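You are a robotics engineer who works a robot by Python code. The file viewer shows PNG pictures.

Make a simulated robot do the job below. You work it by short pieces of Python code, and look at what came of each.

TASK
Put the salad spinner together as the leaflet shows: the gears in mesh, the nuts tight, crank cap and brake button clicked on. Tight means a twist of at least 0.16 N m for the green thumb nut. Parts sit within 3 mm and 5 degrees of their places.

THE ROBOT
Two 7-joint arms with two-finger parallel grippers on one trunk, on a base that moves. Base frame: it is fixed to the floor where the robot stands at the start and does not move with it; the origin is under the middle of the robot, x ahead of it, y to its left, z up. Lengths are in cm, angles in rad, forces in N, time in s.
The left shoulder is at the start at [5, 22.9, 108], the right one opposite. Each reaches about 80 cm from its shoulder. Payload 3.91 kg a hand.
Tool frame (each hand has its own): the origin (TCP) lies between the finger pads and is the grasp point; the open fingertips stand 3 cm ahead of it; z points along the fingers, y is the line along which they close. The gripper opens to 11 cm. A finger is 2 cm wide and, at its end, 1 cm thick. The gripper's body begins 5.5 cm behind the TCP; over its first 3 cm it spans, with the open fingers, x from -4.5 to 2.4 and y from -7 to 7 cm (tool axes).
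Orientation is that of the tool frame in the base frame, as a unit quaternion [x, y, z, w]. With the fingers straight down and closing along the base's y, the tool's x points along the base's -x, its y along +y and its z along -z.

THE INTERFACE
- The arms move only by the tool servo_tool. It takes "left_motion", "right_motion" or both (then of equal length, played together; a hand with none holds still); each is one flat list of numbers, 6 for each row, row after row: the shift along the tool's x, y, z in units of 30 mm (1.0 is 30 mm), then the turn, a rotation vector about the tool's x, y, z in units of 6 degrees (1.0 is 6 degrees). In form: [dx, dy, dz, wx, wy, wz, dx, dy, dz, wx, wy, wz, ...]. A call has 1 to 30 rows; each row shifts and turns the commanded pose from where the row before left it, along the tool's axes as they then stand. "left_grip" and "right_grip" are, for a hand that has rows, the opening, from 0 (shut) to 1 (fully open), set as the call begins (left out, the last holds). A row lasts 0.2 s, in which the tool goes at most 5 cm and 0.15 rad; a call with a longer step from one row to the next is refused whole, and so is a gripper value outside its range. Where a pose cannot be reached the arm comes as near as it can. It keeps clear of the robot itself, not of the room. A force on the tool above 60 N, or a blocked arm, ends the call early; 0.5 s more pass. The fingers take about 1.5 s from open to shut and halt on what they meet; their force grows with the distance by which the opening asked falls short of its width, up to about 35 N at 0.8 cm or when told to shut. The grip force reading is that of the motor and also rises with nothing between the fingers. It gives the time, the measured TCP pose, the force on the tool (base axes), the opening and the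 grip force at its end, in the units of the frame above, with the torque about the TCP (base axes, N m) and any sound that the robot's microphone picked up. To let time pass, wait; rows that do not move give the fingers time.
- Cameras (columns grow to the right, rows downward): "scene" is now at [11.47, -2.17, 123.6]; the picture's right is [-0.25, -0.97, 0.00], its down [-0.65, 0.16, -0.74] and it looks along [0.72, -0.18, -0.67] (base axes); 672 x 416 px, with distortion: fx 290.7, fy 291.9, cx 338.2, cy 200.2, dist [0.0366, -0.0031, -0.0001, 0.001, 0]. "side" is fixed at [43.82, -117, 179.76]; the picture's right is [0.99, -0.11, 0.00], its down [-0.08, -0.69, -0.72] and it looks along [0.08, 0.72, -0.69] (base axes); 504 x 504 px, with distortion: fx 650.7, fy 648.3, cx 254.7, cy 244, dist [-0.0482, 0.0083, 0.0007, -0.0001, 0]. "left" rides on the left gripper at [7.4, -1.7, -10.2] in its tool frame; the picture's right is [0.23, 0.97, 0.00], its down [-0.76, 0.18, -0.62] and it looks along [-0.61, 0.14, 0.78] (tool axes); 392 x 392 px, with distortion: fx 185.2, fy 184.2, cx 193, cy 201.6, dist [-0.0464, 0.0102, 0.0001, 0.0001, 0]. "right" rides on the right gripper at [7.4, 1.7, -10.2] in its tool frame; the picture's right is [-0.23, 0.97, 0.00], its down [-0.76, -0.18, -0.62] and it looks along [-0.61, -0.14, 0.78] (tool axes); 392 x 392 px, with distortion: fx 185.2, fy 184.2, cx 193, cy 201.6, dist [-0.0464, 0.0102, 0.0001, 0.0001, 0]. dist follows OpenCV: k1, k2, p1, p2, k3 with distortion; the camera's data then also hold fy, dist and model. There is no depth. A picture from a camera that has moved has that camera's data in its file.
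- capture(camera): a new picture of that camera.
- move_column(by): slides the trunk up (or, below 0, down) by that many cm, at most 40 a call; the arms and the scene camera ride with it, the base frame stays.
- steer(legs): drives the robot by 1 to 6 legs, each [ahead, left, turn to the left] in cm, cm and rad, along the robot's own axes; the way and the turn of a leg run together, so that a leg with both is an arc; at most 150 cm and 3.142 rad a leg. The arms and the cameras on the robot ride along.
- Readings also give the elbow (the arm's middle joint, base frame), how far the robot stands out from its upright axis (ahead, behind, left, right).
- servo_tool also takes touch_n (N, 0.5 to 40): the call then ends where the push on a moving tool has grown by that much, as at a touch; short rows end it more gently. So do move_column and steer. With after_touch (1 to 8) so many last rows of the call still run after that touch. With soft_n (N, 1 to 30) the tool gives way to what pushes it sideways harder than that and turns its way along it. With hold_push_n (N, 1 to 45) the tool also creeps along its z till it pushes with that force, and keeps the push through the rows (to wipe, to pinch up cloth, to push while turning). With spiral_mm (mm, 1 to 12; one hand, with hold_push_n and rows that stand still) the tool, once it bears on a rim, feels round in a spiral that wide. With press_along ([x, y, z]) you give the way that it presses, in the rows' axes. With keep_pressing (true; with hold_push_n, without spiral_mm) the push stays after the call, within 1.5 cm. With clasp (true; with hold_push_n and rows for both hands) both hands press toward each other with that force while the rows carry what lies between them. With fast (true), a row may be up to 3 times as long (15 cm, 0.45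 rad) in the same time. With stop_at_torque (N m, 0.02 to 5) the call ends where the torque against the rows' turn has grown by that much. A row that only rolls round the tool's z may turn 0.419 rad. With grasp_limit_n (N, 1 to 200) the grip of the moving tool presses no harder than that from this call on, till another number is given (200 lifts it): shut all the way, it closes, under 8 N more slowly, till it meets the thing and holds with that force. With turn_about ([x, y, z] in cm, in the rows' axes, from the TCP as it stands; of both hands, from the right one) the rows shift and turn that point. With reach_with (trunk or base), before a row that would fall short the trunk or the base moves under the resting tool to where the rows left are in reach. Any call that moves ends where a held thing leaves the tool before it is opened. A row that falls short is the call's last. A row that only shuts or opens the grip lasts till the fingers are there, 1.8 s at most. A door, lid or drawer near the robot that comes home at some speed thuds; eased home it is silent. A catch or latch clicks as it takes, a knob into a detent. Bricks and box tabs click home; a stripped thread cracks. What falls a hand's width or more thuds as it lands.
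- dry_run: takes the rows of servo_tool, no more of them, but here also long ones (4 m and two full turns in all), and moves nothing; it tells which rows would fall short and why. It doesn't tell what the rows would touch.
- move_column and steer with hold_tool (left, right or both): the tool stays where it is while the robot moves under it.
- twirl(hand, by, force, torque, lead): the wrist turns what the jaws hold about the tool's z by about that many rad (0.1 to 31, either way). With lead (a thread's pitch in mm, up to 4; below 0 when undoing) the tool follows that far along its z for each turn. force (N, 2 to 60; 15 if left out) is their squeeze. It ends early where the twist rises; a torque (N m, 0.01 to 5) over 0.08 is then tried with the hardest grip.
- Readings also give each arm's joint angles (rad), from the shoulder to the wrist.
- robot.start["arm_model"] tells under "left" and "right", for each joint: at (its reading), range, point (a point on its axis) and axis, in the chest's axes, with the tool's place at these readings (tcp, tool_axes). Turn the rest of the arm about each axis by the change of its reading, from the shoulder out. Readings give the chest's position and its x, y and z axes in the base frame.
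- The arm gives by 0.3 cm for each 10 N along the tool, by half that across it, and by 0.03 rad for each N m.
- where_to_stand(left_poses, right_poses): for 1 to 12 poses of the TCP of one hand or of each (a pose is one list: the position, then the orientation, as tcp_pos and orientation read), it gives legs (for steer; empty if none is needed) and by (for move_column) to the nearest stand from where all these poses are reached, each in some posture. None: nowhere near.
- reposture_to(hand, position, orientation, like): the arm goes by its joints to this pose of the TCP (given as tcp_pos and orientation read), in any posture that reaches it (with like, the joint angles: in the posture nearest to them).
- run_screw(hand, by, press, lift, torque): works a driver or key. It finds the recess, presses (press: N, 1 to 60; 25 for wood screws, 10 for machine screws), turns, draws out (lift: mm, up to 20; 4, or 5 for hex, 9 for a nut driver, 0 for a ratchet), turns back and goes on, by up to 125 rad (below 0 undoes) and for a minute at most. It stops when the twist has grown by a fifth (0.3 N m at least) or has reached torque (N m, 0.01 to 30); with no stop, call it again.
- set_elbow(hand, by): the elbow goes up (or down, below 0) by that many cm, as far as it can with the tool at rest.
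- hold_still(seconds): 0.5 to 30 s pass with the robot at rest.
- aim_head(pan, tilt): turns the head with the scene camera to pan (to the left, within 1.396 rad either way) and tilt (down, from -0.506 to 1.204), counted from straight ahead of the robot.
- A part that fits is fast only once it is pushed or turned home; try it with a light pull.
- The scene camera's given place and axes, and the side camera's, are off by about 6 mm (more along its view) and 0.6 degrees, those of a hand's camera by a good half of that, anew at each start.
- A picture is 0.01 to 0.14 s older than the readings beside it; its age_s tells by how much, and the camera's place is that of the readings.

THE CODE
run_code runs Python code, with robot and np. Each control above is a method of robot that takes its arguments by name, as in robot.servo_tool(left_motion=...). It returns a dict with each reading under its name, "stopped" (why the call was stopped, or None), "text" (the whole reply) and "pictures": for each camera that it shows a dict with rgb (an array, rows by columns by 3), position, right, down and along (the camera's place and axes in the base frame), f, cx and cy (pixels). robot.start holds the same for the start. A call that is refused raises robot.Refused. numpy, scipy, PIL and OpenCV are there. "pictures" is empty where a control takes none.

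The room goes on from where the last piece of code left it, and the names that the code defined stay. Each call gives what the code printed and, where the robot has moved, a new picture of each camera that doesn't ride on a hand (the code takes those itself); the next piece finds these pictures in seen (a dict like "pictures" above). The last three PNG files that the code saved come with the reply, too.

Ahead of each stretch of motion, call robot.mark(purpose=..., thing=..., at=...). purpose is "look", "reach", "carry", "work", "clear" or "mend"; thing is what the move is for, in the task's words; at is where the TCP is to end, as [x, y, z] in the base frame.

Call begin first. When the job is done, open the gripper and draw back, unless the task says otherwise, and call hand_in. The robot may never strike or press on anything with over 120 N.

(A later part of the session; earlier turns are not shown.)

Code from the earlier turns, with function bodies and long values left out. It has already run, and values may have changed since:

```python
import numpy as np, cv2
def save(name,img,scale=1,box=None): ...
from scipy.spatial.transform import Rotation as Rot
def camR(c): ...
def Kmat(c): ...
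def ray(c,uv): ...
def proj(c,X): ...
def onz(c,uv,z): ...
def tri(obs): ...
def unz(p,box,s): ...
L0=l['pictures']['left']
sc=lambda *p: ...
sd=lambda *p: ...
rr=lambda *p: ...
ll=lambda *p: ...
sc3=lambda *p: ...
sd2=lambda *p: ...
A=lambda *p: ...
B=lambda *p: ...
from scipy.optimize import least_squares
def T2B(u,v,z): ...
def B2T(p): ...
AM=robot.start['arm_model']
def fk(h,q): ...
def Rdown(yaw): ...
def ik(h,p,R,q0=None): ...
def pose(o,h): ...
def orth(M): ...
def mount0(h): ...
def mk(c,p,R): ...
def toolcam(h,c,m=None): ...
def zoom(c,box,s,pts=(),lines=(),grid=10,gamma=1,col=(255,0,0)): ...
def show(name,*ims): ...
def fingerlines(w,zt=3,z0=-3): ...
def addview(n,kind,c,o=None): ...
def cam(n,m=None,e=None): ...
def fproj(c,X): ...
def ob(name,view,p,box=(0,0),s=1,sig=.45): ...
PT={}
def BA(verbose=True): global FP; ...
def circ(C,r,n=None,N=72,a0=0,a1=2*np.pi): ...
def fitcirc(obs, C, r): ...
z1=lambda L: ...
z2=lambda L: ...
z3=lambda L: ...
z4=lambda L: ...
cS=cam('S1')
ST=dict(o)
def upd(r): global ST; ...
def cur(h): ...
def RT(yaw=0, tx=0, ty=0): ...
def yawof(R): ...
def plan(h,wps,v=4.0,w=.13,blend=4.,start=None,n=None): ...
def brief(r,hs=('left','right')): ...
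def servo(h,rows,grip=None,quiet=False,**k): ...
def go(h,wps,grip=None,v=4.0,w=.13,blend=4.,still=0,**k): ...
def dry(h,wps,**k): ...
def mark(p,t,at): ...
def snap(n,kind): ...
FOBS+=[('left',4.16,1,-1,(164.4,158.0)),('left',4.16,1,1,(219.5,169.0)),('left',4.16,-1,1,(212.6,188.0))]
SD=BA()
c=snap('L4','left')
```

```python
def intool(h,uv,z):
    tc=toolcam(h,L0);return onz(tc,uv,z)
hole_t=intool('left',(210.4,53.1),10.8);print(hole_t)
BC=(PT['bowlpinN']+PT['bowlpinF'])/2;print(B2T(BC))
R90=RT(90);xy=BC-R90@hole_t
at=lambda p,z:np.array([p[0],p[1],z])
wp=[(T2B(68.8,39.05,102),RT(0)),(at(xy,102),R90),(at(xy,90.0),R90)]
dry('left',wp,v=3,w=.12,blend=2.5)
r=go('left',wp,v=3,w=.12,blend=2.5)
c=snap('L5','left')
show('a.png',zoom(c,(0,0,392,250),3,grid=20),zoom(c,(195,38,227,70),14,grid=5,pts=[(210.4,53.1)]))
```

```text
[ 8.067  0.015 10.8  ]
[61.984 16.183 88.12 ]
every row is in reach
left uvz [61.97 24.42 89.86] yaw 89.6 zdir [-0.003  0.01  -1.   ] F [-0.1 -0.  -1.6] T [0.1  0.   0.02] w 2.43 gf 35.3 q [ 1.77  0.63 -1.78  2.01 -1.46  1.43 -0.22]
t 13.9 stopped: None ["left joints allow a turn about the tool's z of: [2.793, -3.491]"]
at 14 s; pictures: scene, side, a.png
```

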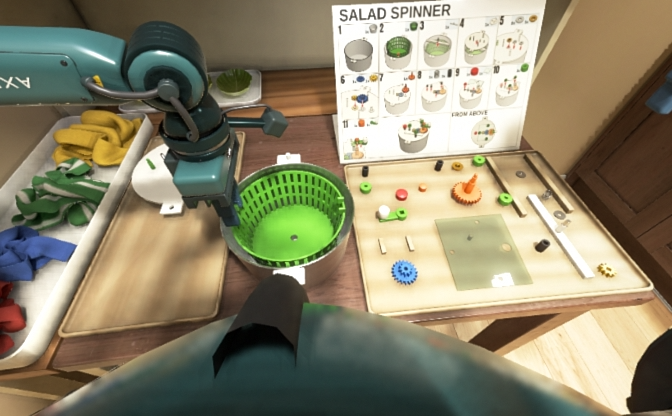

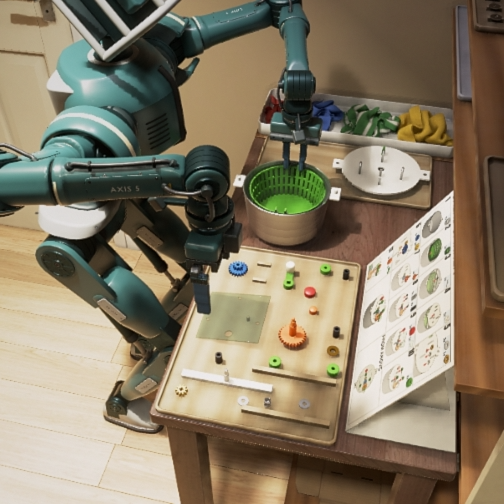

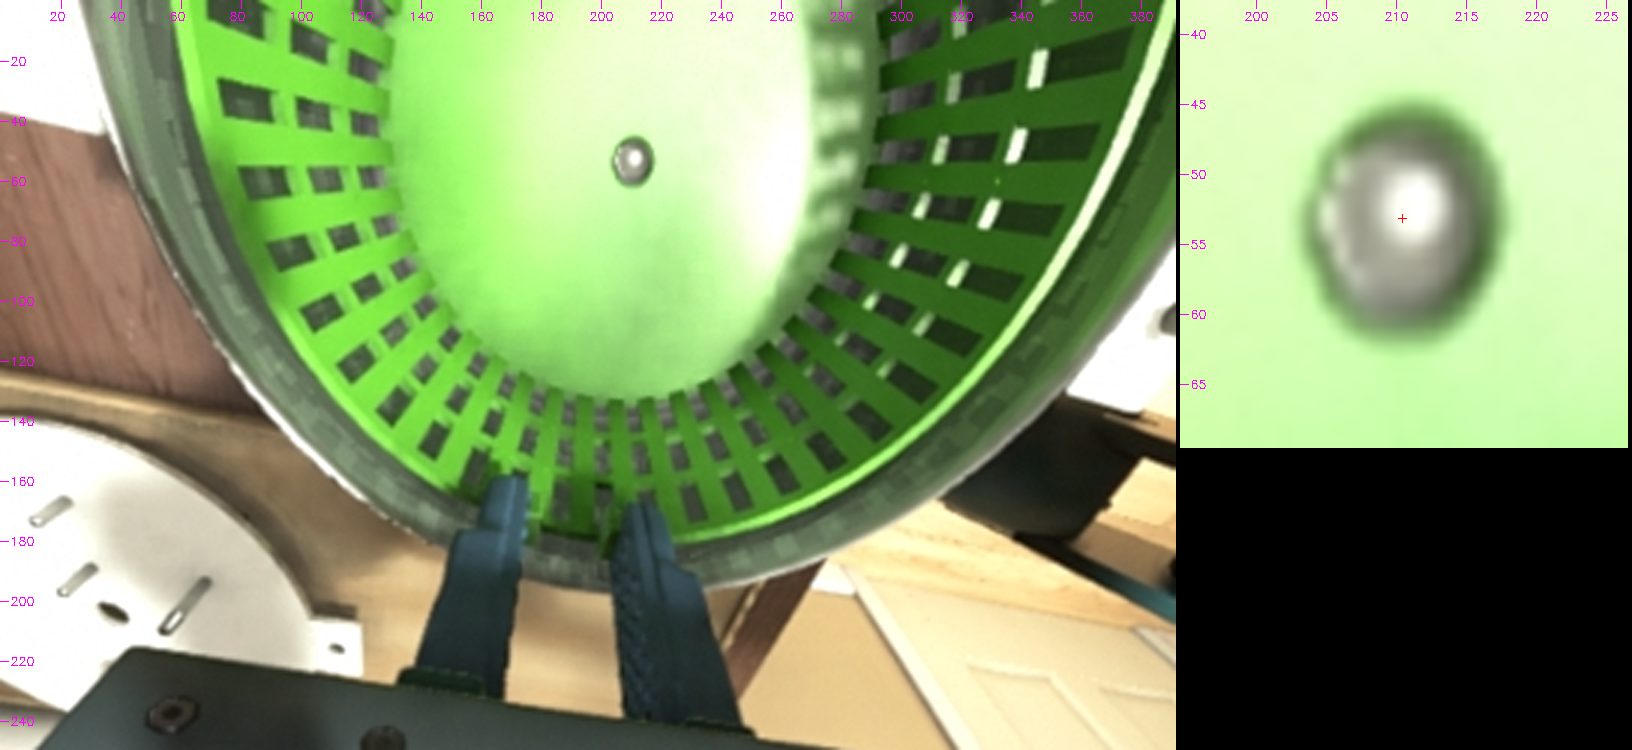

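```python
c=cam('L5');S2=snap('S2','scene')
p,R=cur('left')
print(B2T(onz(c,(211.1,53),77.8)),B2T(p+R@hole_t))
show('a.png',zoom(c,(0,155,130,230),10,grid=5,pts=fproj(c,[PT[k] for k in('postN','postNtip','pinB','pinO','lidhole')])))
show('b.png',zoom(S2,(125,120,245,220),10,grid=5,pts=fproj(S2,[PT[k] for k in('postF','lidholeF','pinB','pinO','lidhole')])))
```

```text
[61.713 16.403 77.8  ] [61.871 16.453 78.984]
at 14 s; pictures: a.png, b.png
```

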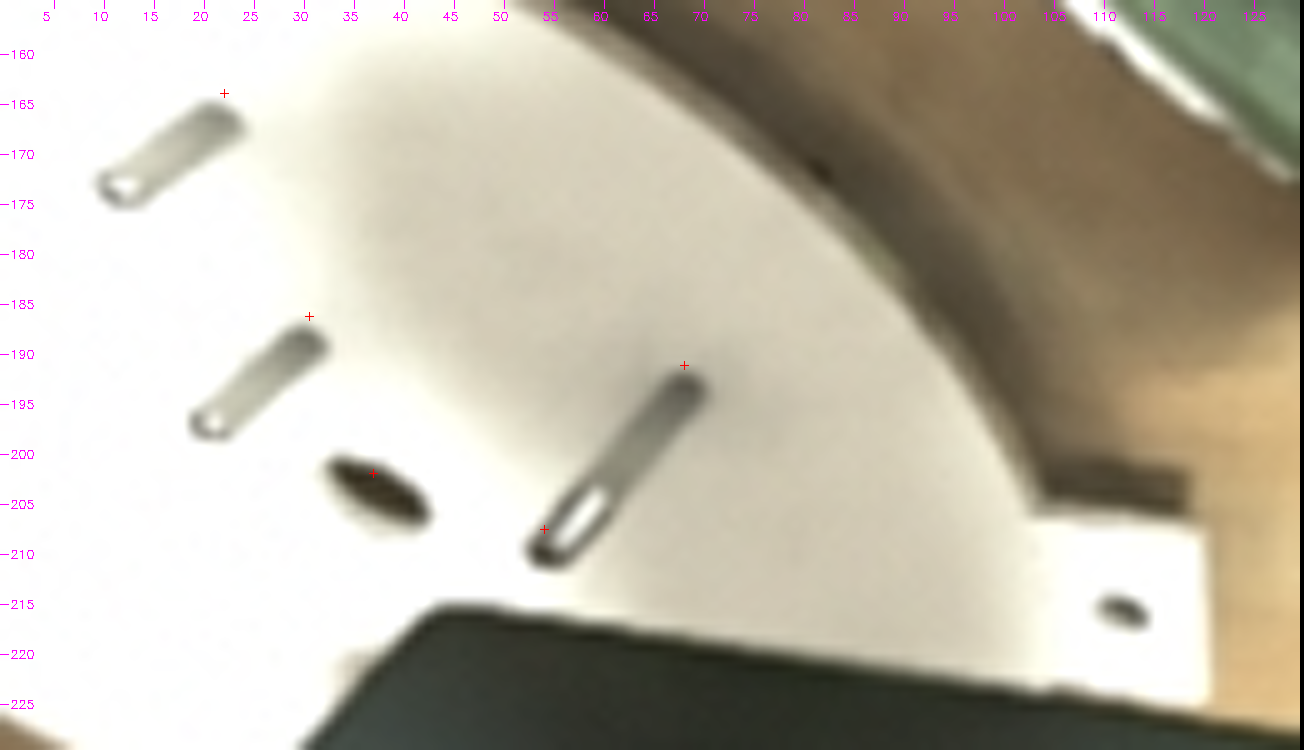

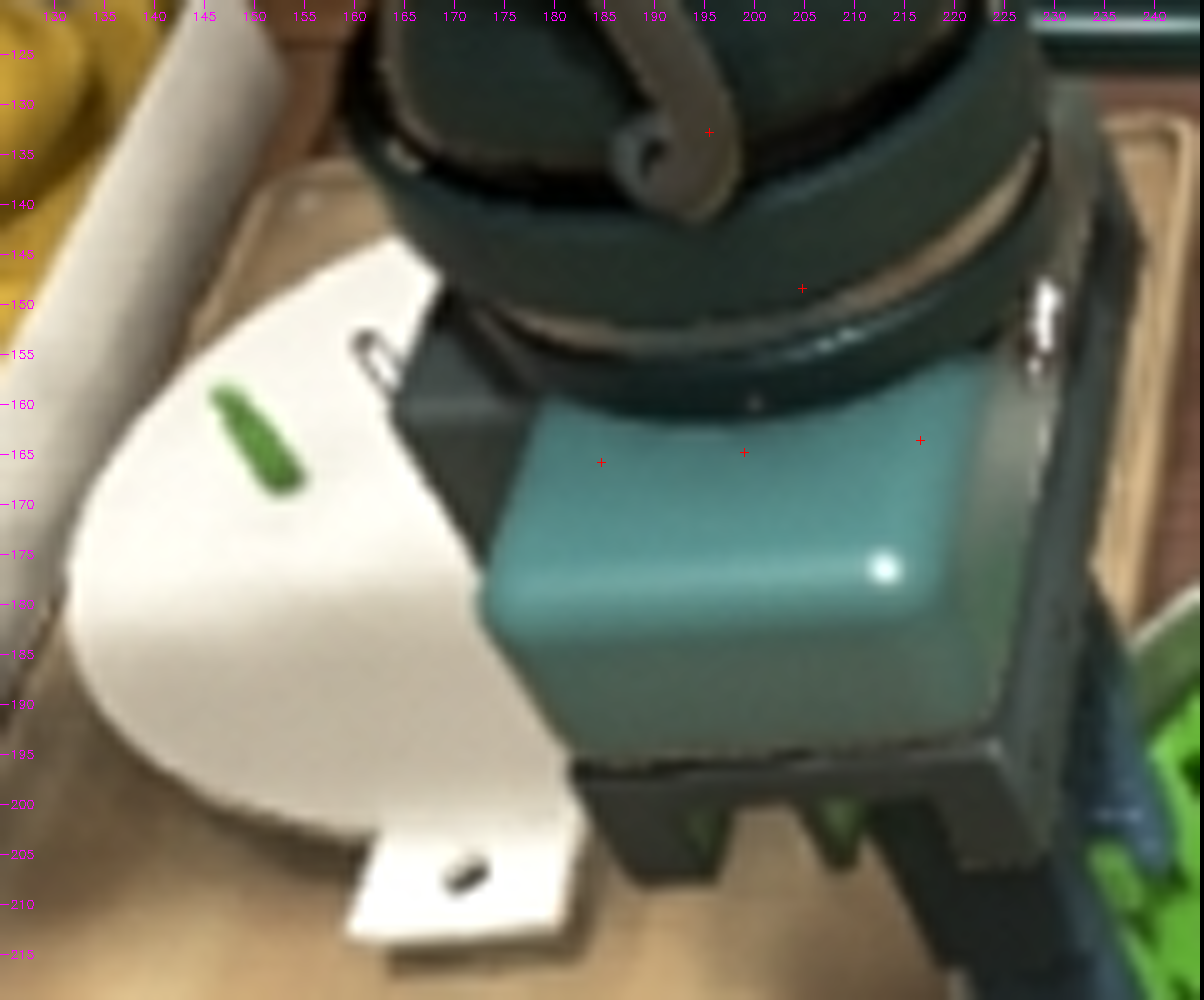

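```python
for k,p_ in dict(pinO=(21.2,167.0),pinB=(30,189.2),postN=(67.9,193.9),postNtip=(54.2,209.9),lidhole=(37.3,203.9),lidholeN=(111.9,215.8),pinOtip=(11.7,173.3),pinBtip=(20.8,197)).items(): ob(k,'L5',p_)
ob('lidholeN','S2',(171.2,207.2));ob('lidholeN','D0',(563,265),(225,110),5);ob('pinOtip','S1',(794,183),(55,120),5);ob('pinBtip','S1',(702,186),(55,120),5)
ob('pivot','L5',(211.1,53),sig=.7);ob('pivot','S1',(295.7,239.8),sig=.7)
def rel(h,ds,start=None):
    # straight rows from a list of table-frame steps (cm), no turn
    R=cur(h)[1];return np.array([np.r_[R.T@T2B(*d)/3,0,0,0] for d in ds])
r=servo('left',rel('left',[(-.08,-.025,-.3)]*2+[(0,0,-.2)]*4+[(0,0,-.1)]*9),touch_n=2.5)
c=snap('L6','left')
show('a.png',zoom(c,(0,0,392,250),3,grid=20),zoom(c,(195,38,227,70),14,grid=5,pts=[(210.4,53.1)]))
```

```text
left uvz [61.84 24.36 88.33] yaw 89.5 zdir [-0.005  0.006 -1.   ] F [ 0.2  0.3 -1. ] T [ 0.03 -0.03 -0.02] w 2.43 gf 34.8 q [ 1.74  0.62 -1.79  2.01 -1.49  1.41 -0.22]
t 16.6 stopped: stopped in row 11 (left hand): the force on the tool changed by as much as was asked; the commanded pose now lies on the row's line, as far along as the tool got ["left joints allow a turn about the tool's z of: [2.793, -3.142]", "stopped in row 11 (left hand): the force on the tool changed by as much as was asked; the commanded pose now lies on the row's line, as far along as the tool got"]
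at 17 s; pictures: scene, side, a.png
```

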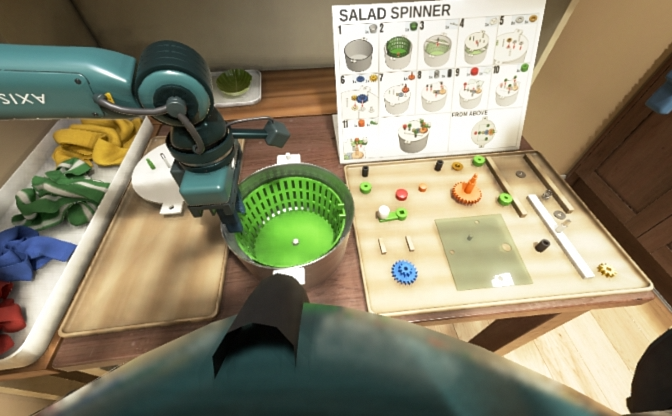

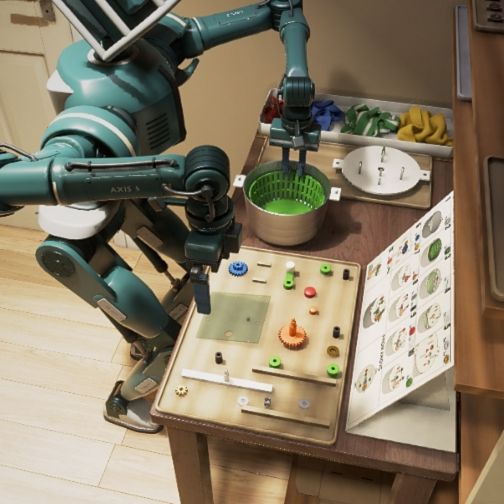

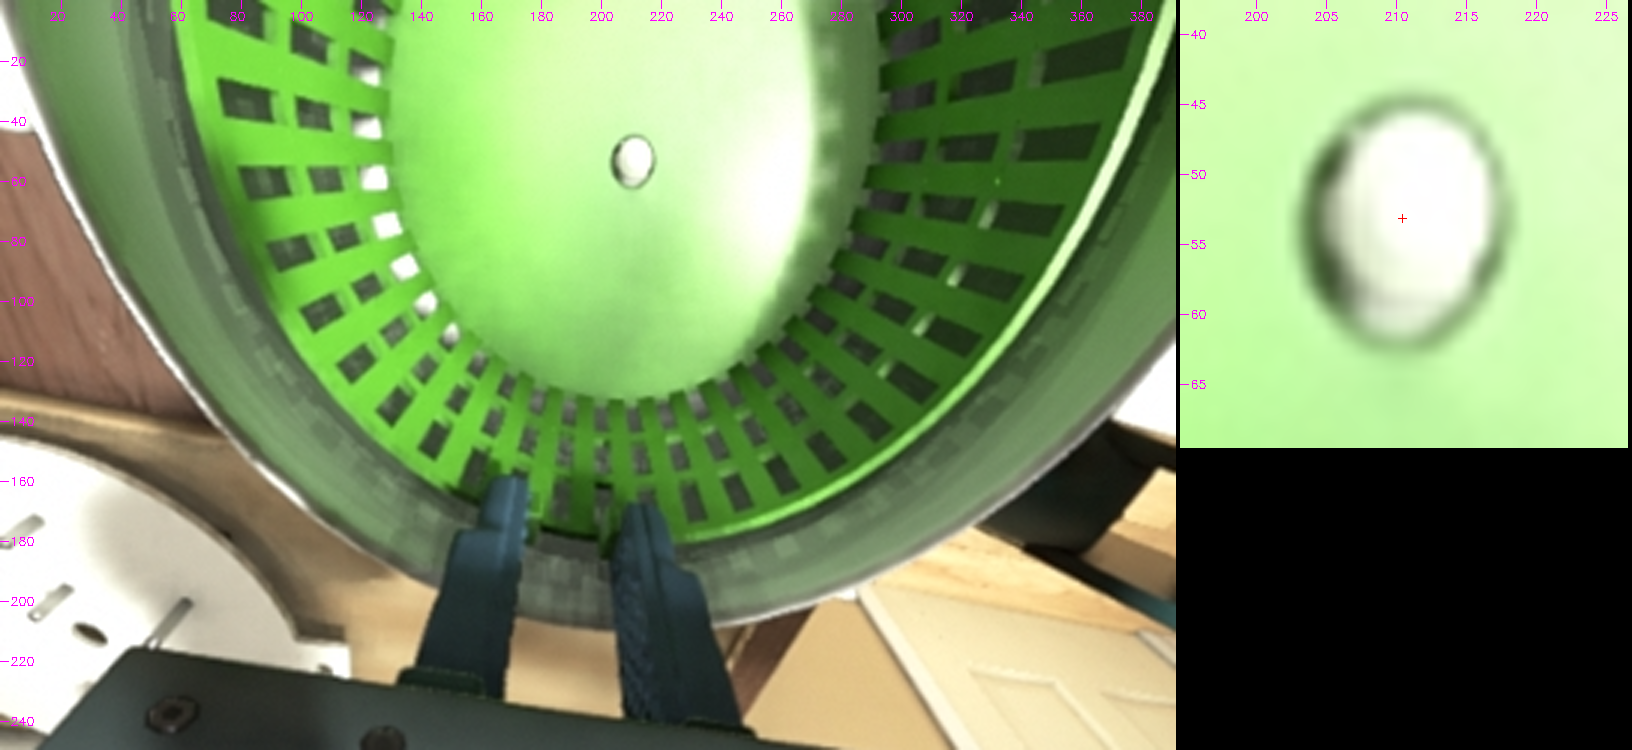

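```python
S3=snap('S3','scene')
show('a.png',zoom(S3,(280,226,312,260),16,grid=5,gamma=1.5),zoom(cam('S1'),(280,226,312,260),16,grid=5,gamma=3))
SD=BA()
for k in PT:
    if k.startswith(('post','pin','lid','brake','bask','bowl','piv')): print(k,B2T(PT[k]).round(2),SD[k].round(2))
```

```text
D0 rms 0.29 [-0.002 -0.015 -0.011 -0.    -0.    -0.   ] [('bowlpinN', [1.3, 0.8])]
L0 rms 0.42 [-0.011  0.005  0.008  0.     0.001 -0.   ] []
L1 rms 0.26 [ 0.01   0.004  0.009 -0.    -0.001  0.   ] []
L2 rms 0.13 [ 0.007  0.014  0.007  0.    -0.     0.   ] []
L3 rms 0.07 [-0.005 -0.005 -0.    -0.     0.     0.   ] []
L5 rms 0.16 [-0.011 -0.029 -0.02  -0.     0.001 -0.001] []
R0 rms 0.41 [ 0.003  0.012  0.007  0.001 -0.    -0.   ] [('blue', [-0.0, 1.7])]
R1 rms 0.20 [ 0.008  0.002 -0.008 -0.    -0.    -0.   ] []
S0 rms 0.23 [-0.003 -0.008 -0.019 -0.    -0.    -0.   ] []
S1 rms 0.23 [-0.002 -0.005 -0.002  0.     0.001  0.   ] []
S2 rms 0.02 [ 0.005 -0.008  0.002 -0.    -0.    -0.   ] []
left [ 0.035  0.053  0.189 -0.013 -0.002 -0.001] +- [0.052 0.031 0.08  0.002 0.002 0.001]
right [-0.082 -0.041  0.105 -0.008 -0.008 -0.002] +- [0.054 0.046 0.08  0.002 0.003 0.002]
scene [ 0.471  0.202  0.416 -0.006 -0.001  0.   ] +- [0.159 0.175 0.12  0.003 0.002 0.002]
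side [-0.01   0.458 -0.071 -0.001  0.002  0.001] +- [0.393 0.381 0.312 0.003 0.003 0.003]
FP [0.128 0.952 2.98 ] [0.023 0.01  0.058]
bowlpinN [50.91 16.27 88.27] [0.06 0.06 0.14]
lidholeF [93.38 38.8  78.92] [0.19 0.1  0.19]
postN [77.21 35.85 78.9 ] [0.14 0.09 0.17]
postF [87.65 35.82 78.79] [0.18 0.1  0.18]
postL [82.37 42.02 78.89] [0.15 0.07 0.17]
postLtip [82.13 41.82 82.75] [0.18 0.1  0.18]
postNtip [77.09 35.66 82.57] [0.14 0.09 0.15]
pinO [82.41 32.54 78.85] [0.16 0.08 0.17]
pinB [82.43 36.16 78.84] [0.16 0.09 0.17]
baskethole [60.66 39.1  77.11] [0.05 0.05 0.16]
bowlpinF [72.89 16.22 88.28] [0.12 0.07 0.14]
lidhole [82.26 38.96 78.88] [0.12 0.06 0.14]
brakebase [81.97 44.99 79.33] [0.32 0.09 0.28]
braketip [82.38 45.2  81.3 ] [0.35 0.09 0.28]
lidholeN [71.23 39.01 78.93] [0.17 0.22 0.26]
pinOtip [82.32 32.46 80.63] [0.36 0.12 0.32]
pinBtip [82.36 36.07 80.81] [0.31 0.13 0.27]
pivot [61.71 16.31 78.11] [0.07 0.06 0.24]
at 17 s; pictures: a.png
```

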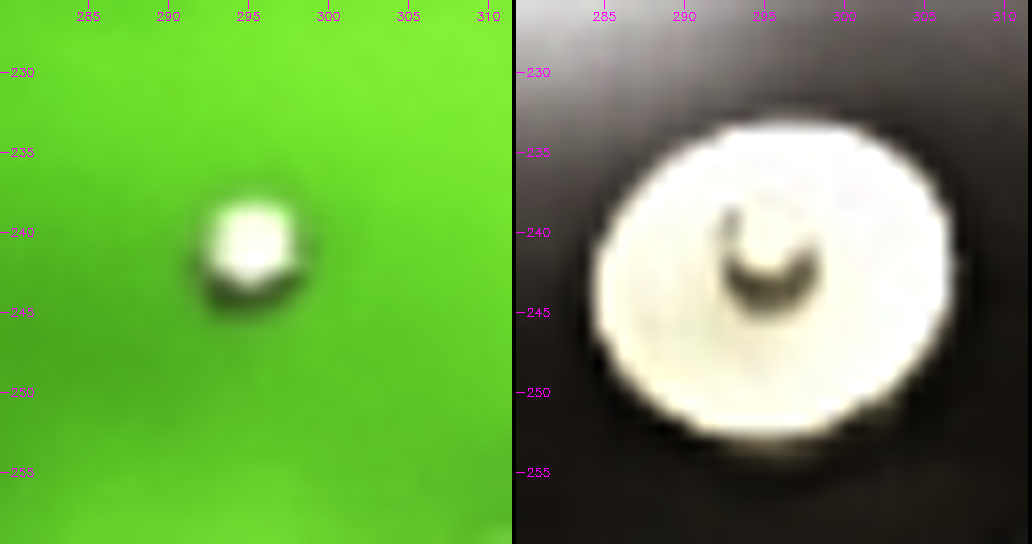

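```python
mark('clear','basket',T2B(61.85,24.3,95))
r=servo('left',np.zeros((1,6)),grip=3.0)
p,R=cur('left')
r=go('left',[(p+[0,0,6],R)],v=2.5)
mark('reach','lid',T2B(82.4,39.07,82.1))
wp=[(T2B(70,32,96),RT(50)),(T2B(82.4,39.07,91),RT(0)),(T2B(82.4,39.07,86.5),RT(0))]
dry('left',wp)
r=go('left',wp,grip=7.6,blend=5)
c=snap('L7','left');S4=snap('S4','scene')
show('a.png',zoom(c,(60,0,350,250),5,grid=20,pts=fproj(c,[PT[k] for k in('postN','postNtip','pinB','pinO','lidhole','postL','lidholeN','postF')])))
show('b.png',zoom(S4,(210,140,370,290),7,grid=10))
```

```text
left uvz [61.84 24.33 88.4 ] yaw 89.5 zdir [-0.001  0.006 -1.   ] F [ 1.  -1.4  0.4] T [-0.04  0.02 -0.02] w 3.04 gf 0.1 q [ 1.74  0.62 -1.79  2.02 -1.5   1.41 -0.21]
t 17.2 stopped: None ["left joints allow a turn about the tool's z of: [2.793, -3.142]"]
left uvz [61.82 24.39 94.29] yaw 89.5 zdir [-0.004  0.005 -1.   ] F [1.1 0.3 0.3] T [ 0.01  0.   -0.04] w 3.04 gf 0.1 q [ 1.83  0.63 -1.7   2.   -1.36  1.51 -0.23]
t 18.3 stopped: None ["left joints allow a turn about the tool's z of: [2.793, -3.316]"]
every row is in reach
left uvz [82.24 39.07 86.41] yaw 0.1 zdir [ 0.002 -0.002 -1.   ] F [-0.5  0.5  0.6] T [-0.    0.01 -0.01] w 7.57 gf 0.1 q [ 1.57  0.58 -1.68  1.08 -1.52  1.48 -2.64]
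t 21.8 stopped: None ["left joints allow a turn about the tool's z of: [0.349, -5.585]"]
at 22 s; pictures: scene, side, a.png, b.png
```

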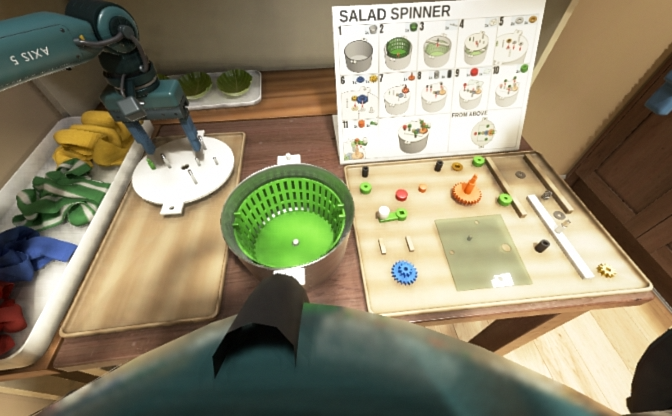

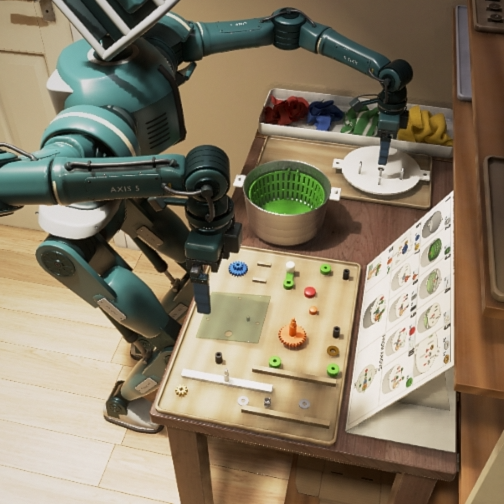

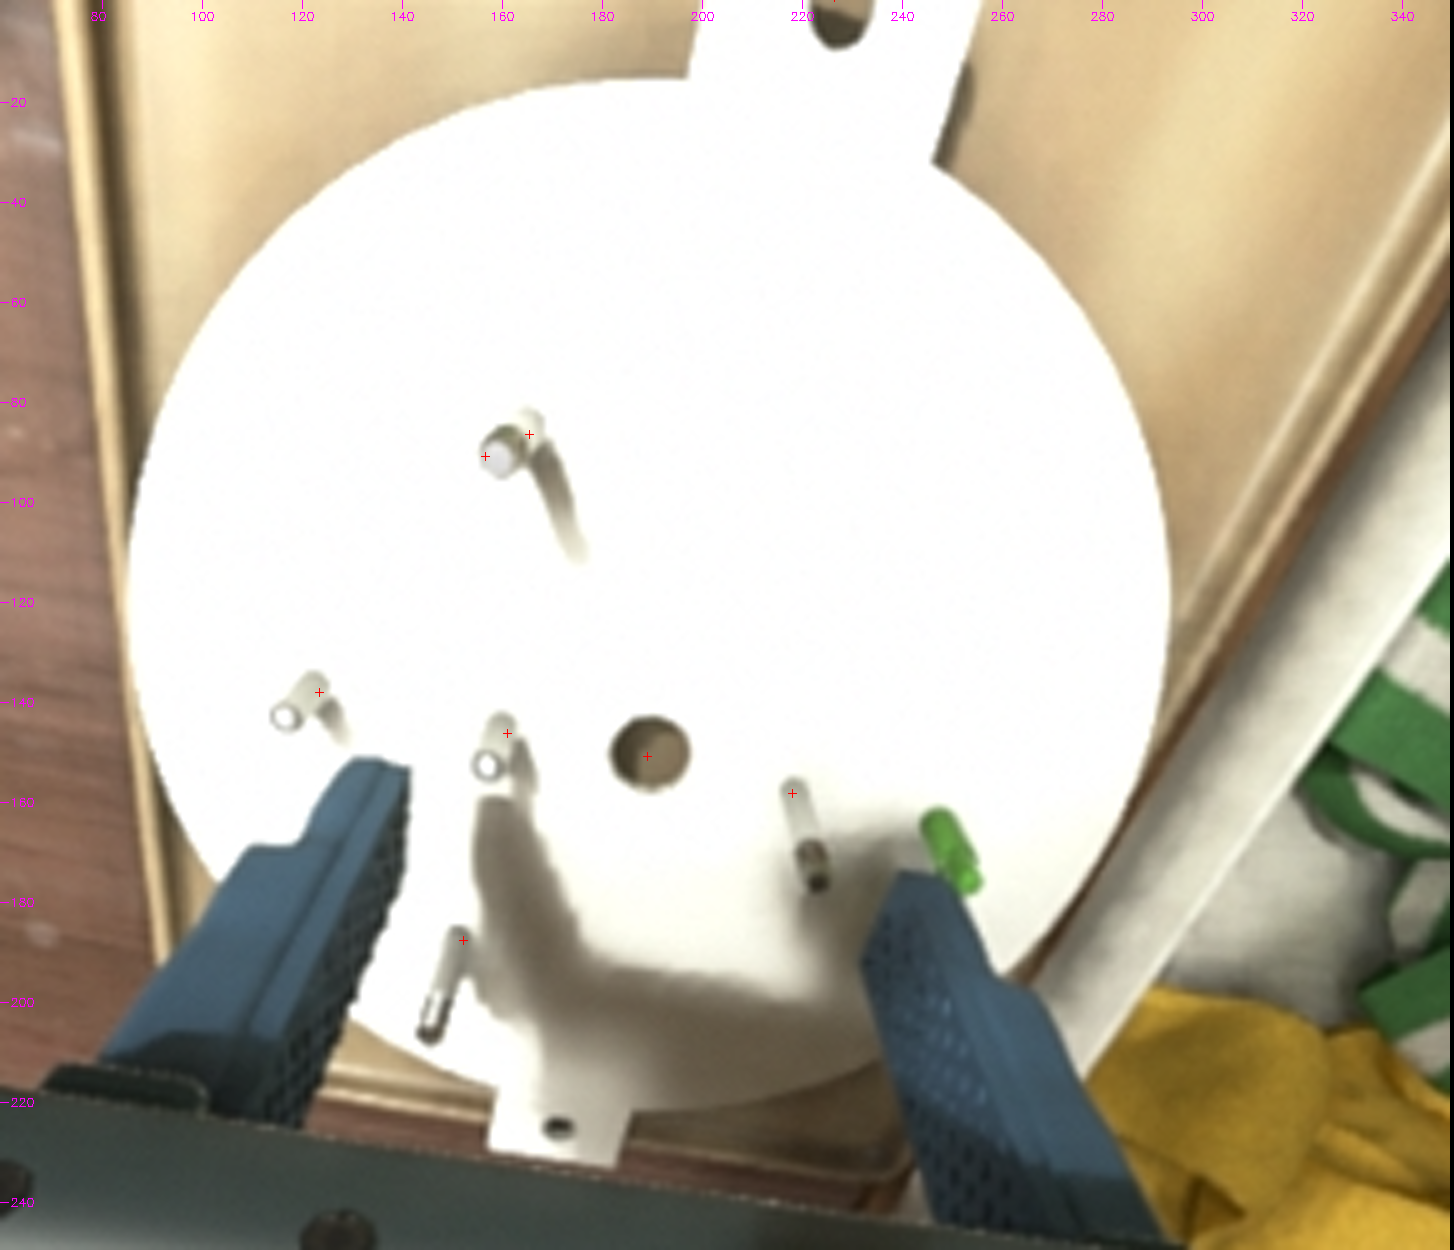

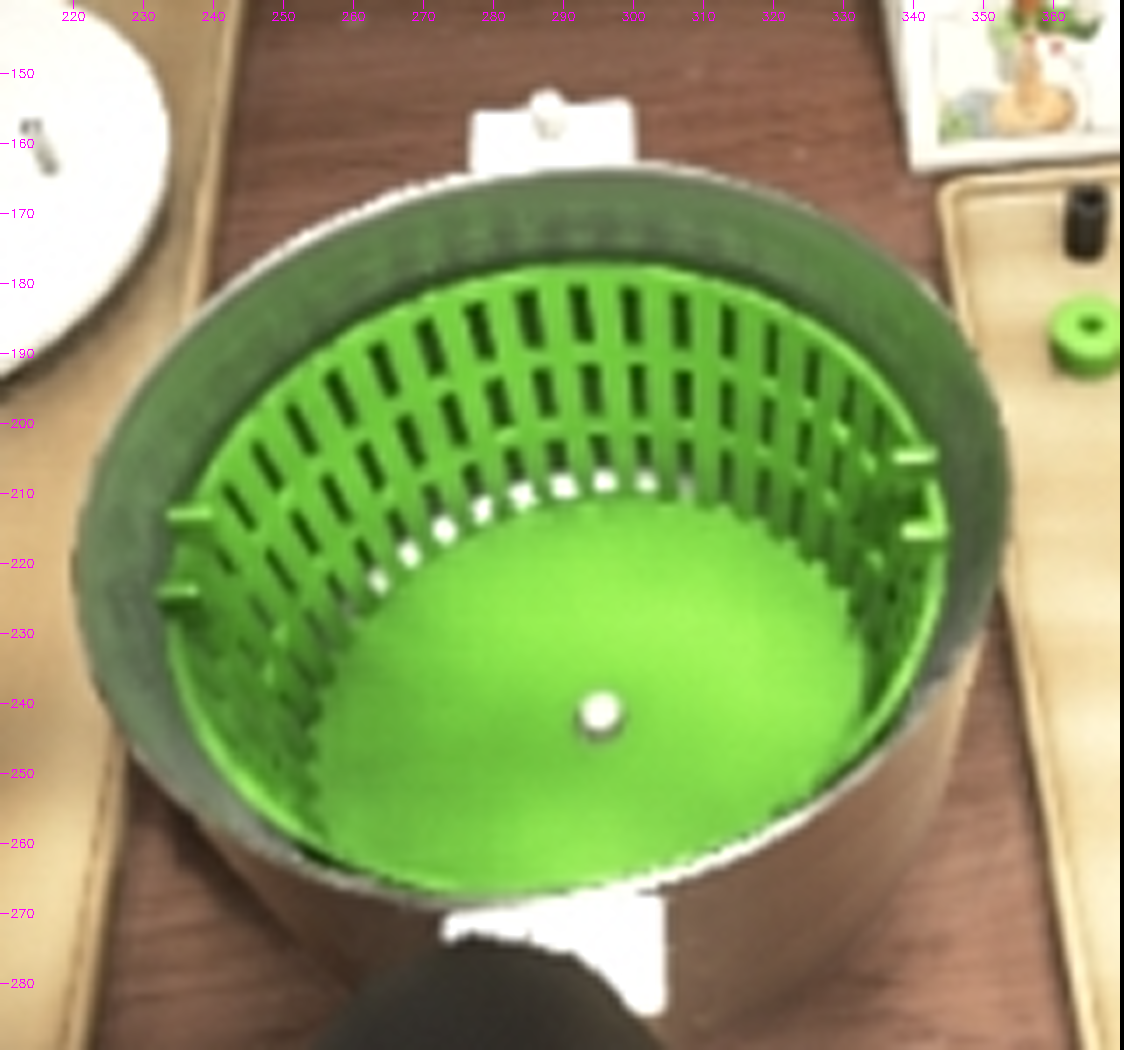

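```python
c=cam('L7')
show('a.png',zoom(c,(108,128,200,165),15,grid=5,gamma=2.5))
show('b.png',zoom(c,(208,148,262,185),14,grid=5,gamma=1.5),zoom(c,(138,180,190,236),12,grid=5,gamma=2))
show('c.png',zoom(c,(148,74,182,102),16,grid=5,gamma=3),zoom(c,(192,0,260,38),12,grid=5,gamma=1.5))
```

```text
at 22 s; pictures: a.png, b.png, c.png
```

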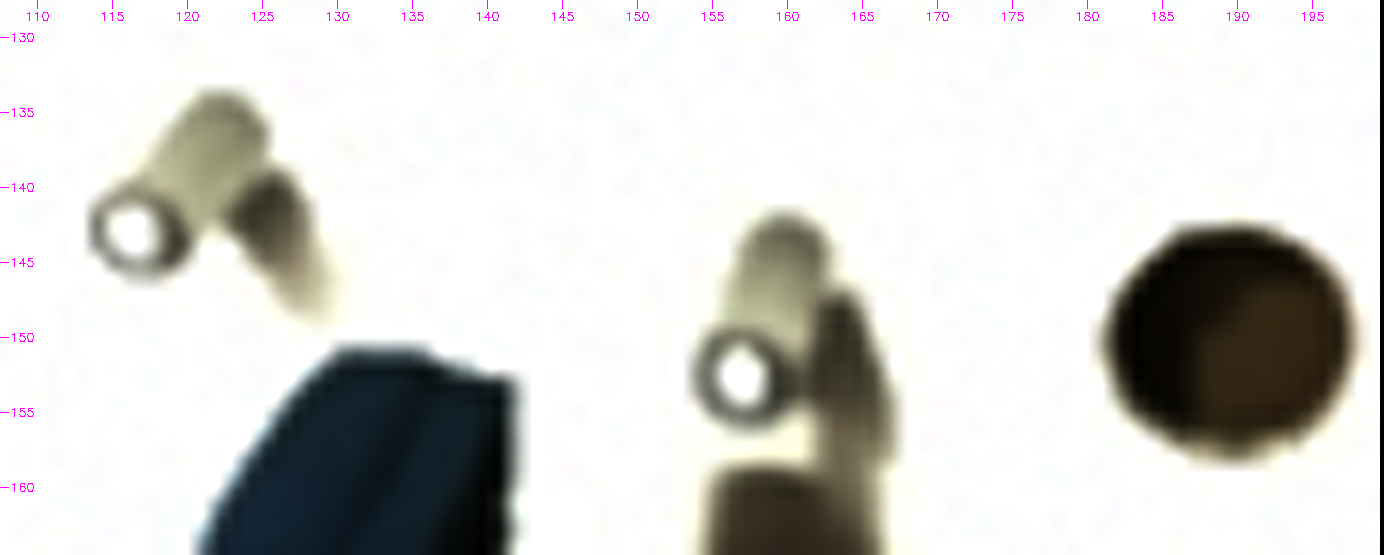

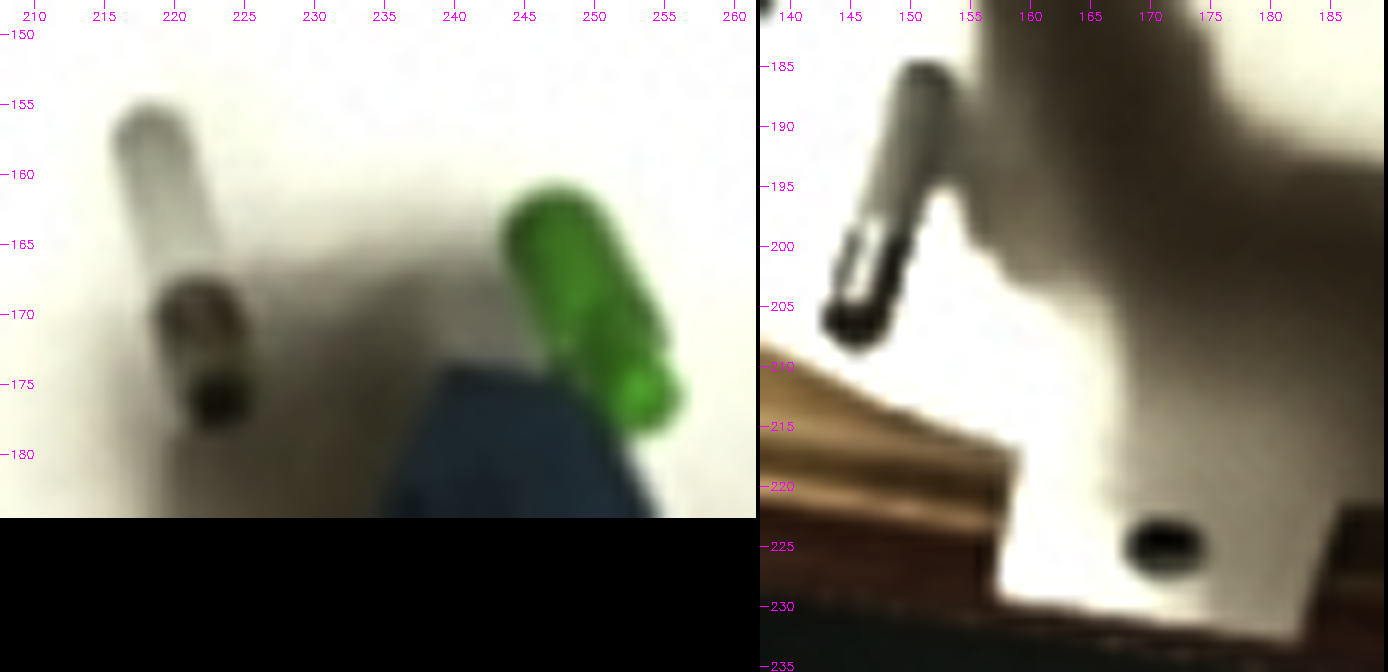

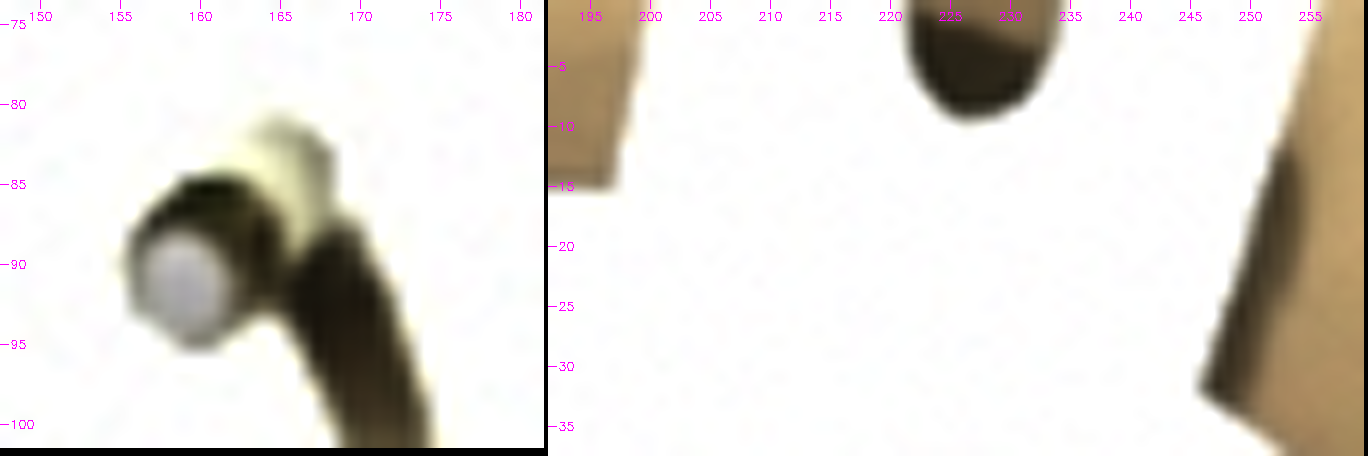

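```python
for k,p_ in dict(pinO=(122.1,136.7),pinOtip=(116.5,143.1),pinB=(159.8,144.8),pinBtip=(157.0,152.8),lidhole=(189.5,150.3),postL=(218.4,157.8),postLtip=(223.0,176.2),brakebase=(247.2,164.8),braketip=(253.2,176),postF=(151.2,186.6),lidholeF=(171.2,225.1),postN=(164.6,85),postNtip=(159.0,91.3)).items(): ob(k,'L7',p_,sig=.35)
ob('postFtip','L7',(145.3,206.8),sig=.35);ob('postFtip','S1',(721,74),(55,120),5)
ob('lidholeN','L7',(227.6,1.0),sig=1.0)
FOBS+=[('left',7.57,1,-1,(142.0,152.9)),('left',7.57,1,1,(239.2,173.6))]
SD=BA()
for k in PT:
    if k.startswith(('post','pin','lid','brake','bask','bowl','piv')): print(k,B2T(PT[k]).round(2),(B2T(PT[k])-B2T(PT['lidhole'])).round(2),SD[k].round(2))
c=cam('L7');zl=PT['lidhole'][2]
for n,p_ in (('holeL',(181.1,150.3)),('holeR',(197.9,150.3)),('pinB l',(153.8,152.6)),('pinB r',(160.7,152.6)),('lugFl',(168,225)),('lugFr',(174.5,225))): print(n,B2T(onz(c,p_,zl+(1.9 if 'pin' in n else 0))))
cR=cam('R1')
for n,a,b in (('barN',(1247,680),(563,156)),('barF',(958,271),(643,527))):
    print(n,B2T(onz(cS,unz(a,(340,140),5),77.5)),B2T(onz(cR,unz(b,(40,20),4),77.5)))
print(B2T(tri([(cam('S1'),unz((1148,400),(340,140),5)),(cam('D0'),unz((405,695),(145,230),5)),(cam('S0'),unz((905,318),(325,145),5))])[0]))
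dry('right',[(T2B(59.3,-30,95),RT(0)),(T2B(59.3,-30,80.2),)])
dry('right',[(T2B(59.3,-30,95),RT(0)),(T2B(61.8,16.2,97),RT(90))])
```

```text
D0 rms 0.32 [ 0.002 -0.013 -0.014 -0.     0.    -0.   ] [('bowlpinN', [1.3, 0.8])]
L0 rms 0.42 [-0.012  0.     0.01  -0.     0.001 -0.   ] []
L1 rms 0.26 [ 0.009  0.005  0.007 -0.    -0.001  0.   ] []
L2 rms 0.18 [ 0.006  0.025  0.009  0.    -0.     0.   ] []
L3 rms 0.07 [-0.008 -0.     0.    -0.     0.     0.   ] []
L5 rms 0.19 [-0.013 -0.028 -0.026 -0.     0.001 -0.   ] []
L7 rms 0.12 [ 0.006 -0.015  0.002 -0.    -0.     0.   ] []
R0 rms 0.40 [ 0.005  0.011  0.007  0.001 -0.    -0.   ] [('blue', [-0.0, 1.6])]
R1 rms 0.20 [ 0.007  0.005 -0.008 -0.    -0.    -0.   ] []
S0 rms 0.27 [ 0.005 -0.015 -0.019 -0.    -0.001 -0.   ] []
S1 rms 0.23 [-0.    -0.011  0.002  0.     0.001  0.   ] []
S2 rms 0.01 [-0.002  0.006 -0.     0.     0.     0.   ] []
left [ 0.018  0.044  0.189 -0.013 -0.001 -0.002] +- [0.044 0.028 0.077 0.002 0.002 0.001]
right [-0.092 -0.056  0.127 -0.009 -0.008 -0.002] +- [0.051 0.044 0.077 0.002 0.003 0.002]
scene [ 0.481  0.18   0.429 -0.006 -0.001 -0.   ] +- [0.15  0.167 0.116 0.003 0.002 0.002]
side [ 0.09   0.474  0.003 -0.001  0.001  0.001] +- [0.382 0.377 0.3   0.003 0.003 0.003]
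FP [0.117 0.951 2.979] [0.02  0.01  0.057]
bowlpinN [50.9  16.27 88.27] [-31.34 -22.71   9.41] [0.06 0.06 0.14]
lidholeF [93.38 38.92 78.78] [11.15 -0.06 -0.08] [0.12 0.05 0.14]
postN [77.13 35.77 78.98] [-5.1  -3.21  0.11] [0.05 0.04 0.11]
postF [87.5  35.7  78.87] [ 5.27 -3.28  0.01] [0.09 0.05 0.14]
postL [82.34 42.05 78.87] [0.11 3.07 0.01] [0.09 0.05 0.14]
postLtip [82.26 41.96 82.65] [0.03 2.98 3.79] [0.1  0.05 0.15]
postNtip [77.12 35.77 82.47] [-5.11 -3.21  3.61] [0.04 0.03 0.11]
pinO [82.27 32.45 78.97] [ 0.04 -6.53  0.11] [0.06 0.04 0.11]
pinB [82.29 36.04 78.96] [ 0.05 -2.94  0.09] [0.06 0.04 0.12]
baskethole [60.66 39.1  77.09] [-21.58   0.12  -1.78] [0.05 0.04 0.15]
bowlpinF [72.88 16.23 88.28] [ -9.35 -22.75   9.41] [0.11 0.07 0.13]
lidhole [82.23 38.98 78.86] [0. 0. 0.] [0.07 0.04 0.12]
brakebase [82.33 45.21 79.  ] [0.1  6.23 0.13] [0.11 0.06 0.16]
braketip [82.32 45.21 81.32] [0.08 6.23 2.45] [0.11 0.06 0.16]
lidholeN [71.27 39.11 78.8 ] [-10.96   0.13  -0.06] [0.06 0.07 0.13]
pinOtip [82.24 32.44 80.66] [ 0.01 -6.54  1.8 ] [0.06 0.04 0.11]
pinBtip [82.27 36.03 80.85] [ 0.04 -2.95  1.99] [0.06 0.04 0.12]
pivot [61.71 16.31 78.09] [-20.52 -22.67  -0.77] [0.07 0.06 0.24]
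postFtip [87.55 35.68 82.38] [ 5.32 -3.3   3.51] [0.14 0.07 0.18]
holeL [82.418 38.167 78.864]
holeR [82.036 39.798 78.864]
pinB l [82.359 35.742 80.764]
pinB r [82.221 36.345 80.764]
lugFl [93.345 38.506 78.864]
lugFr [93.147 39.366 78.864]
barN [ 50.345 -30.477  77.5  ] [ 50.305 -30.446  77.5  ]
barF [ 67.542 -30.635  77.5  ] [ 67.653 -30.474  77.5  ]
[ 58.851 -30.38   80.68 ]
every row is in reach
right hand would fall short: row 13, 14, 15, 16, 17 (row 13: joint 1, 2 at its end (1 is at the shoulder); short by 0.4 cm and 0.017 rad; another posture of the arm reaches the last pose; with reach_with the robot looks for a place from which the rows are in reach)
at 22 s; pictures: scene, side
```

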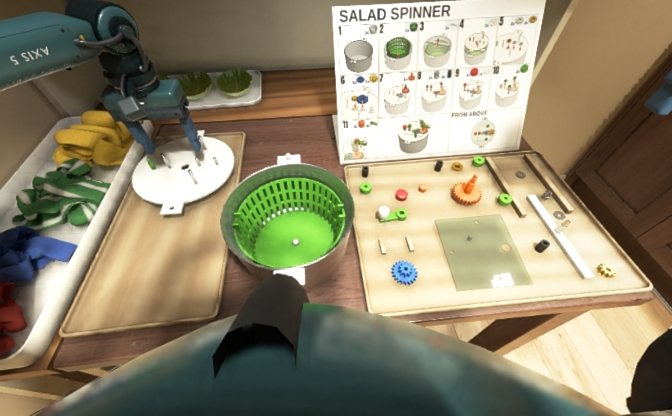

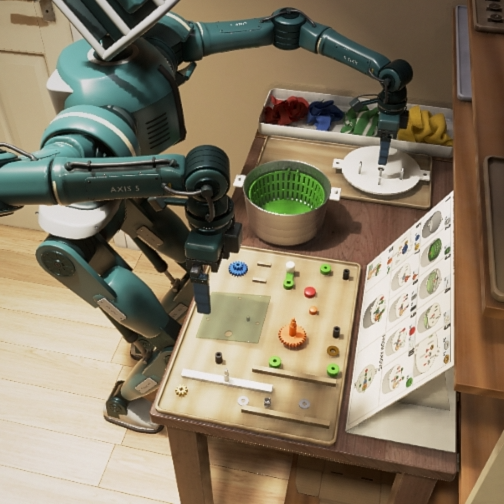

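```python
for k in ('w1','w2','brass','plN','plF','plL','plbig','red','cap','nutA','nutB','nutC','sp1','sp2','sp3','yellow','blue','spring','crankhub','orangetip'): print(k,B2T(PT[k]).round(2))
def chest():
    return np.array(ST['chest position']),orth(np.array(ST['chest axes']).T)
cp,cR_=chest()
tgt=T2B(58.96,-30.5,90);Rt=RT(0)
def ikb(h,p,R,q0):
    cp,cR_=chest();m=AM[h];rg=np.array(m['range']);q0=np.array(q0);p=cR_.T@(p-cp);R=cR_.T@R
    def f(q):
        pp,RR,_=fk(h,q);return np.r_[pp-p,20*Rot.from_matrix(RR@R.T).as_rotvec(),.05*(q-q0)]
    return least_squares(f,q0,bounds=(rg[:,0],rg[:,1])).x
qg=ikb('right',tgt,Rt,[.9,1.3,-.9,2,1.4,-1.5,.5]);print(qg)
q0=np.array(ST['right_joint angles'])
for t in np.linspace(0,1,6):
    pp,RR,el=fk('right',q0+(qg-q0)*t);print(B2T(cp+cR_@pp).round(1),B2T(cR_@RR[:,2]).round(2),B2T(cp+cR_@el).round(1))
```

```text
w1 [ 73.88 -31.97  76.66]
w2 [ 62.83 -33.73  76.67]
brass [ 77.46 -19.34  77.19]
plN [ 51.61 -16.58  77.03]
plF [ 61.9  -16.64  78.34]
plL [ 56.78 -10.31  77.73]
plbig [ 56.76 -19.86  77.65]
red [70.74 -5.16 77.56]
cap [72.17 -9.93 77.42]
nutA [73.08  1.82 78.08]
nutB [ 78.02 -24.2   78.02]
nutC [ 66.95 -24.74  78.02]
sp1 [77.6   1.21 78.85]
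sp2 [ 77.44 -15.    78.83]
sp3 [ 56.32 -26.    78.81]
yellow [ 51.28 -34.17  77.44]
blue [54.36 -1.47 78.29]
spring [ 67.34 -33.42  78.11]
crankhub [65.94 -3.86 77.86]
orangetip [ 69.26 -17.74  83.12]
[ 0.912  1.555 -0.885  1.967  1.572 -1.599  0.413]
[ 57.7 -30.5 106.7] [ 0.  0. -1.] [ 28.3 -36.6 123.9]
[ 56.5 -33.2 103.4] [ 0.01  0.01 -1.  ] [ 26.8 -38.3 120.6]
[ 56.  -34.4  99.7] [ 0.    0.03 -1.  ] [ 26.3 -39.5 117. ]
[ 56.3 -34.2  95.9] [-0.    0.03 -1.  ] [ 26.9 -40.3 113.6]
[ 57.3 -32.8  92.6] [-0.01  0.03 -1.  ] [ 28.4 -40.7 110.5]
[ 59.  -30.5  90. ] [-0. -0. -1.] [ 30.7 -40.7 108.1]
at 22 s; pictures: none, as the robot has not moved
```

```python
def ikw(h,p,R,q0,wt):
    cp,cR_=chest();m=AM[h];rg=np.array(m['range']);q0=np.array(q0);p=cR_.T@(p-cp);R=cR_.T@R
    def f(q):
        pp,RR,_=fk(h,q);return np.r_[pp-p,20*Rot.from_matrix(RR@R.T).as_rotvec(),np.array(wt)*(q-q0)]
    return least_squares(f,q0,bounds=(rg[:,0],rg[:,1])).x
qg=ikw('right',tgt,Rt,[.3,1.35,-.4,2,1.4,-1.6,.4],[0.01,.5,0.01,0,0,0,0]);print(qg)
for t in np.linspace(0,1,6):
    pp,RR,el=fk('right',q0+(qg-q0)*t);print(B2T(cp+cR_@pp).round(1),B2T(cR_@RR[:,2]).round(2),B2T(cp+cR_@el).round(1))
mark('reach','drive bar',T2B(58.96,-30.5,79.7))
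r=upd(robot.reposture_to(hand='right',position=[float(x) for x in tgt],orientation=[float(x) for x in Rot.from_matrix(Rt).as_quat()],like=[float(x) for x in qg]));brief(r,('right',))
c2=snap('R2','right')
r=go('right',[(T2B(58.96,-30.5,85),RT(0))],grip=3.0,v=2)
c=snap('R3','right')
show('a.png',zoom(c2,(0,0,392,250),4,grid=20))
show('b.png',zoom(c,(0,0,392,250),4,grid=20))
```

```text
[ 0.152  1.35   0.02   1.967  1.433 -1.815  0.398]
[ 57.7 -30.5 106.7] [ 0.  0. -1.] [ 28.3 -36.6 123.9]
[ 57.6 -31.6 103.3] [-0.01 -0.   -1.  ] [ 28.8 -38.6 119.8]
[ 57.8 -32.2  99.8] [-0.02 -0.   -1.  ] [ 29.3 -40.  115.5]
[ 58.1 -32.2  96.4] [-0.02 -0.   -1.  ] [ 29.9 -40.7 111. ]
[ 58.5 -31.6  93.1] [-0.01 -0.   -1.  ] [ 30.6 -40.7 106.5]
[ 59.  -30.5  90. ] [-0. -0. -1.] [ 31.3 -40.  102. ]
right uvz [ 58.88 -30.51  90.01] yaw 0.1 zdir [ 0.002 -0.002 -1.   ] F [-0.5 -0.9 -0.2] T [0. 0. 0.] w 11.01 gf 0.1 q [ 0.13  1.36  0.03  1.97  1.44 -1.8   0.39]
t 23.8 stopped: None []
right uvz [ 58.99 -30.38  85.02] yaw -0.3 zdir [ 0.    -0.002 -1.   ] F [-0.   1.  -0.5] T [ 0.   -0.01 -0.01] w 2.98 gf 0.1 q [ 0.04  1.37 -0.04  1.96  1.39 -1.65  0.4 ]
t 25.1 stopped: None ["right joints allow a turn about the tool's z of: [2.618, -3.316]"]
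at 25 s; pictures: scene, side, a.png, b.png
```

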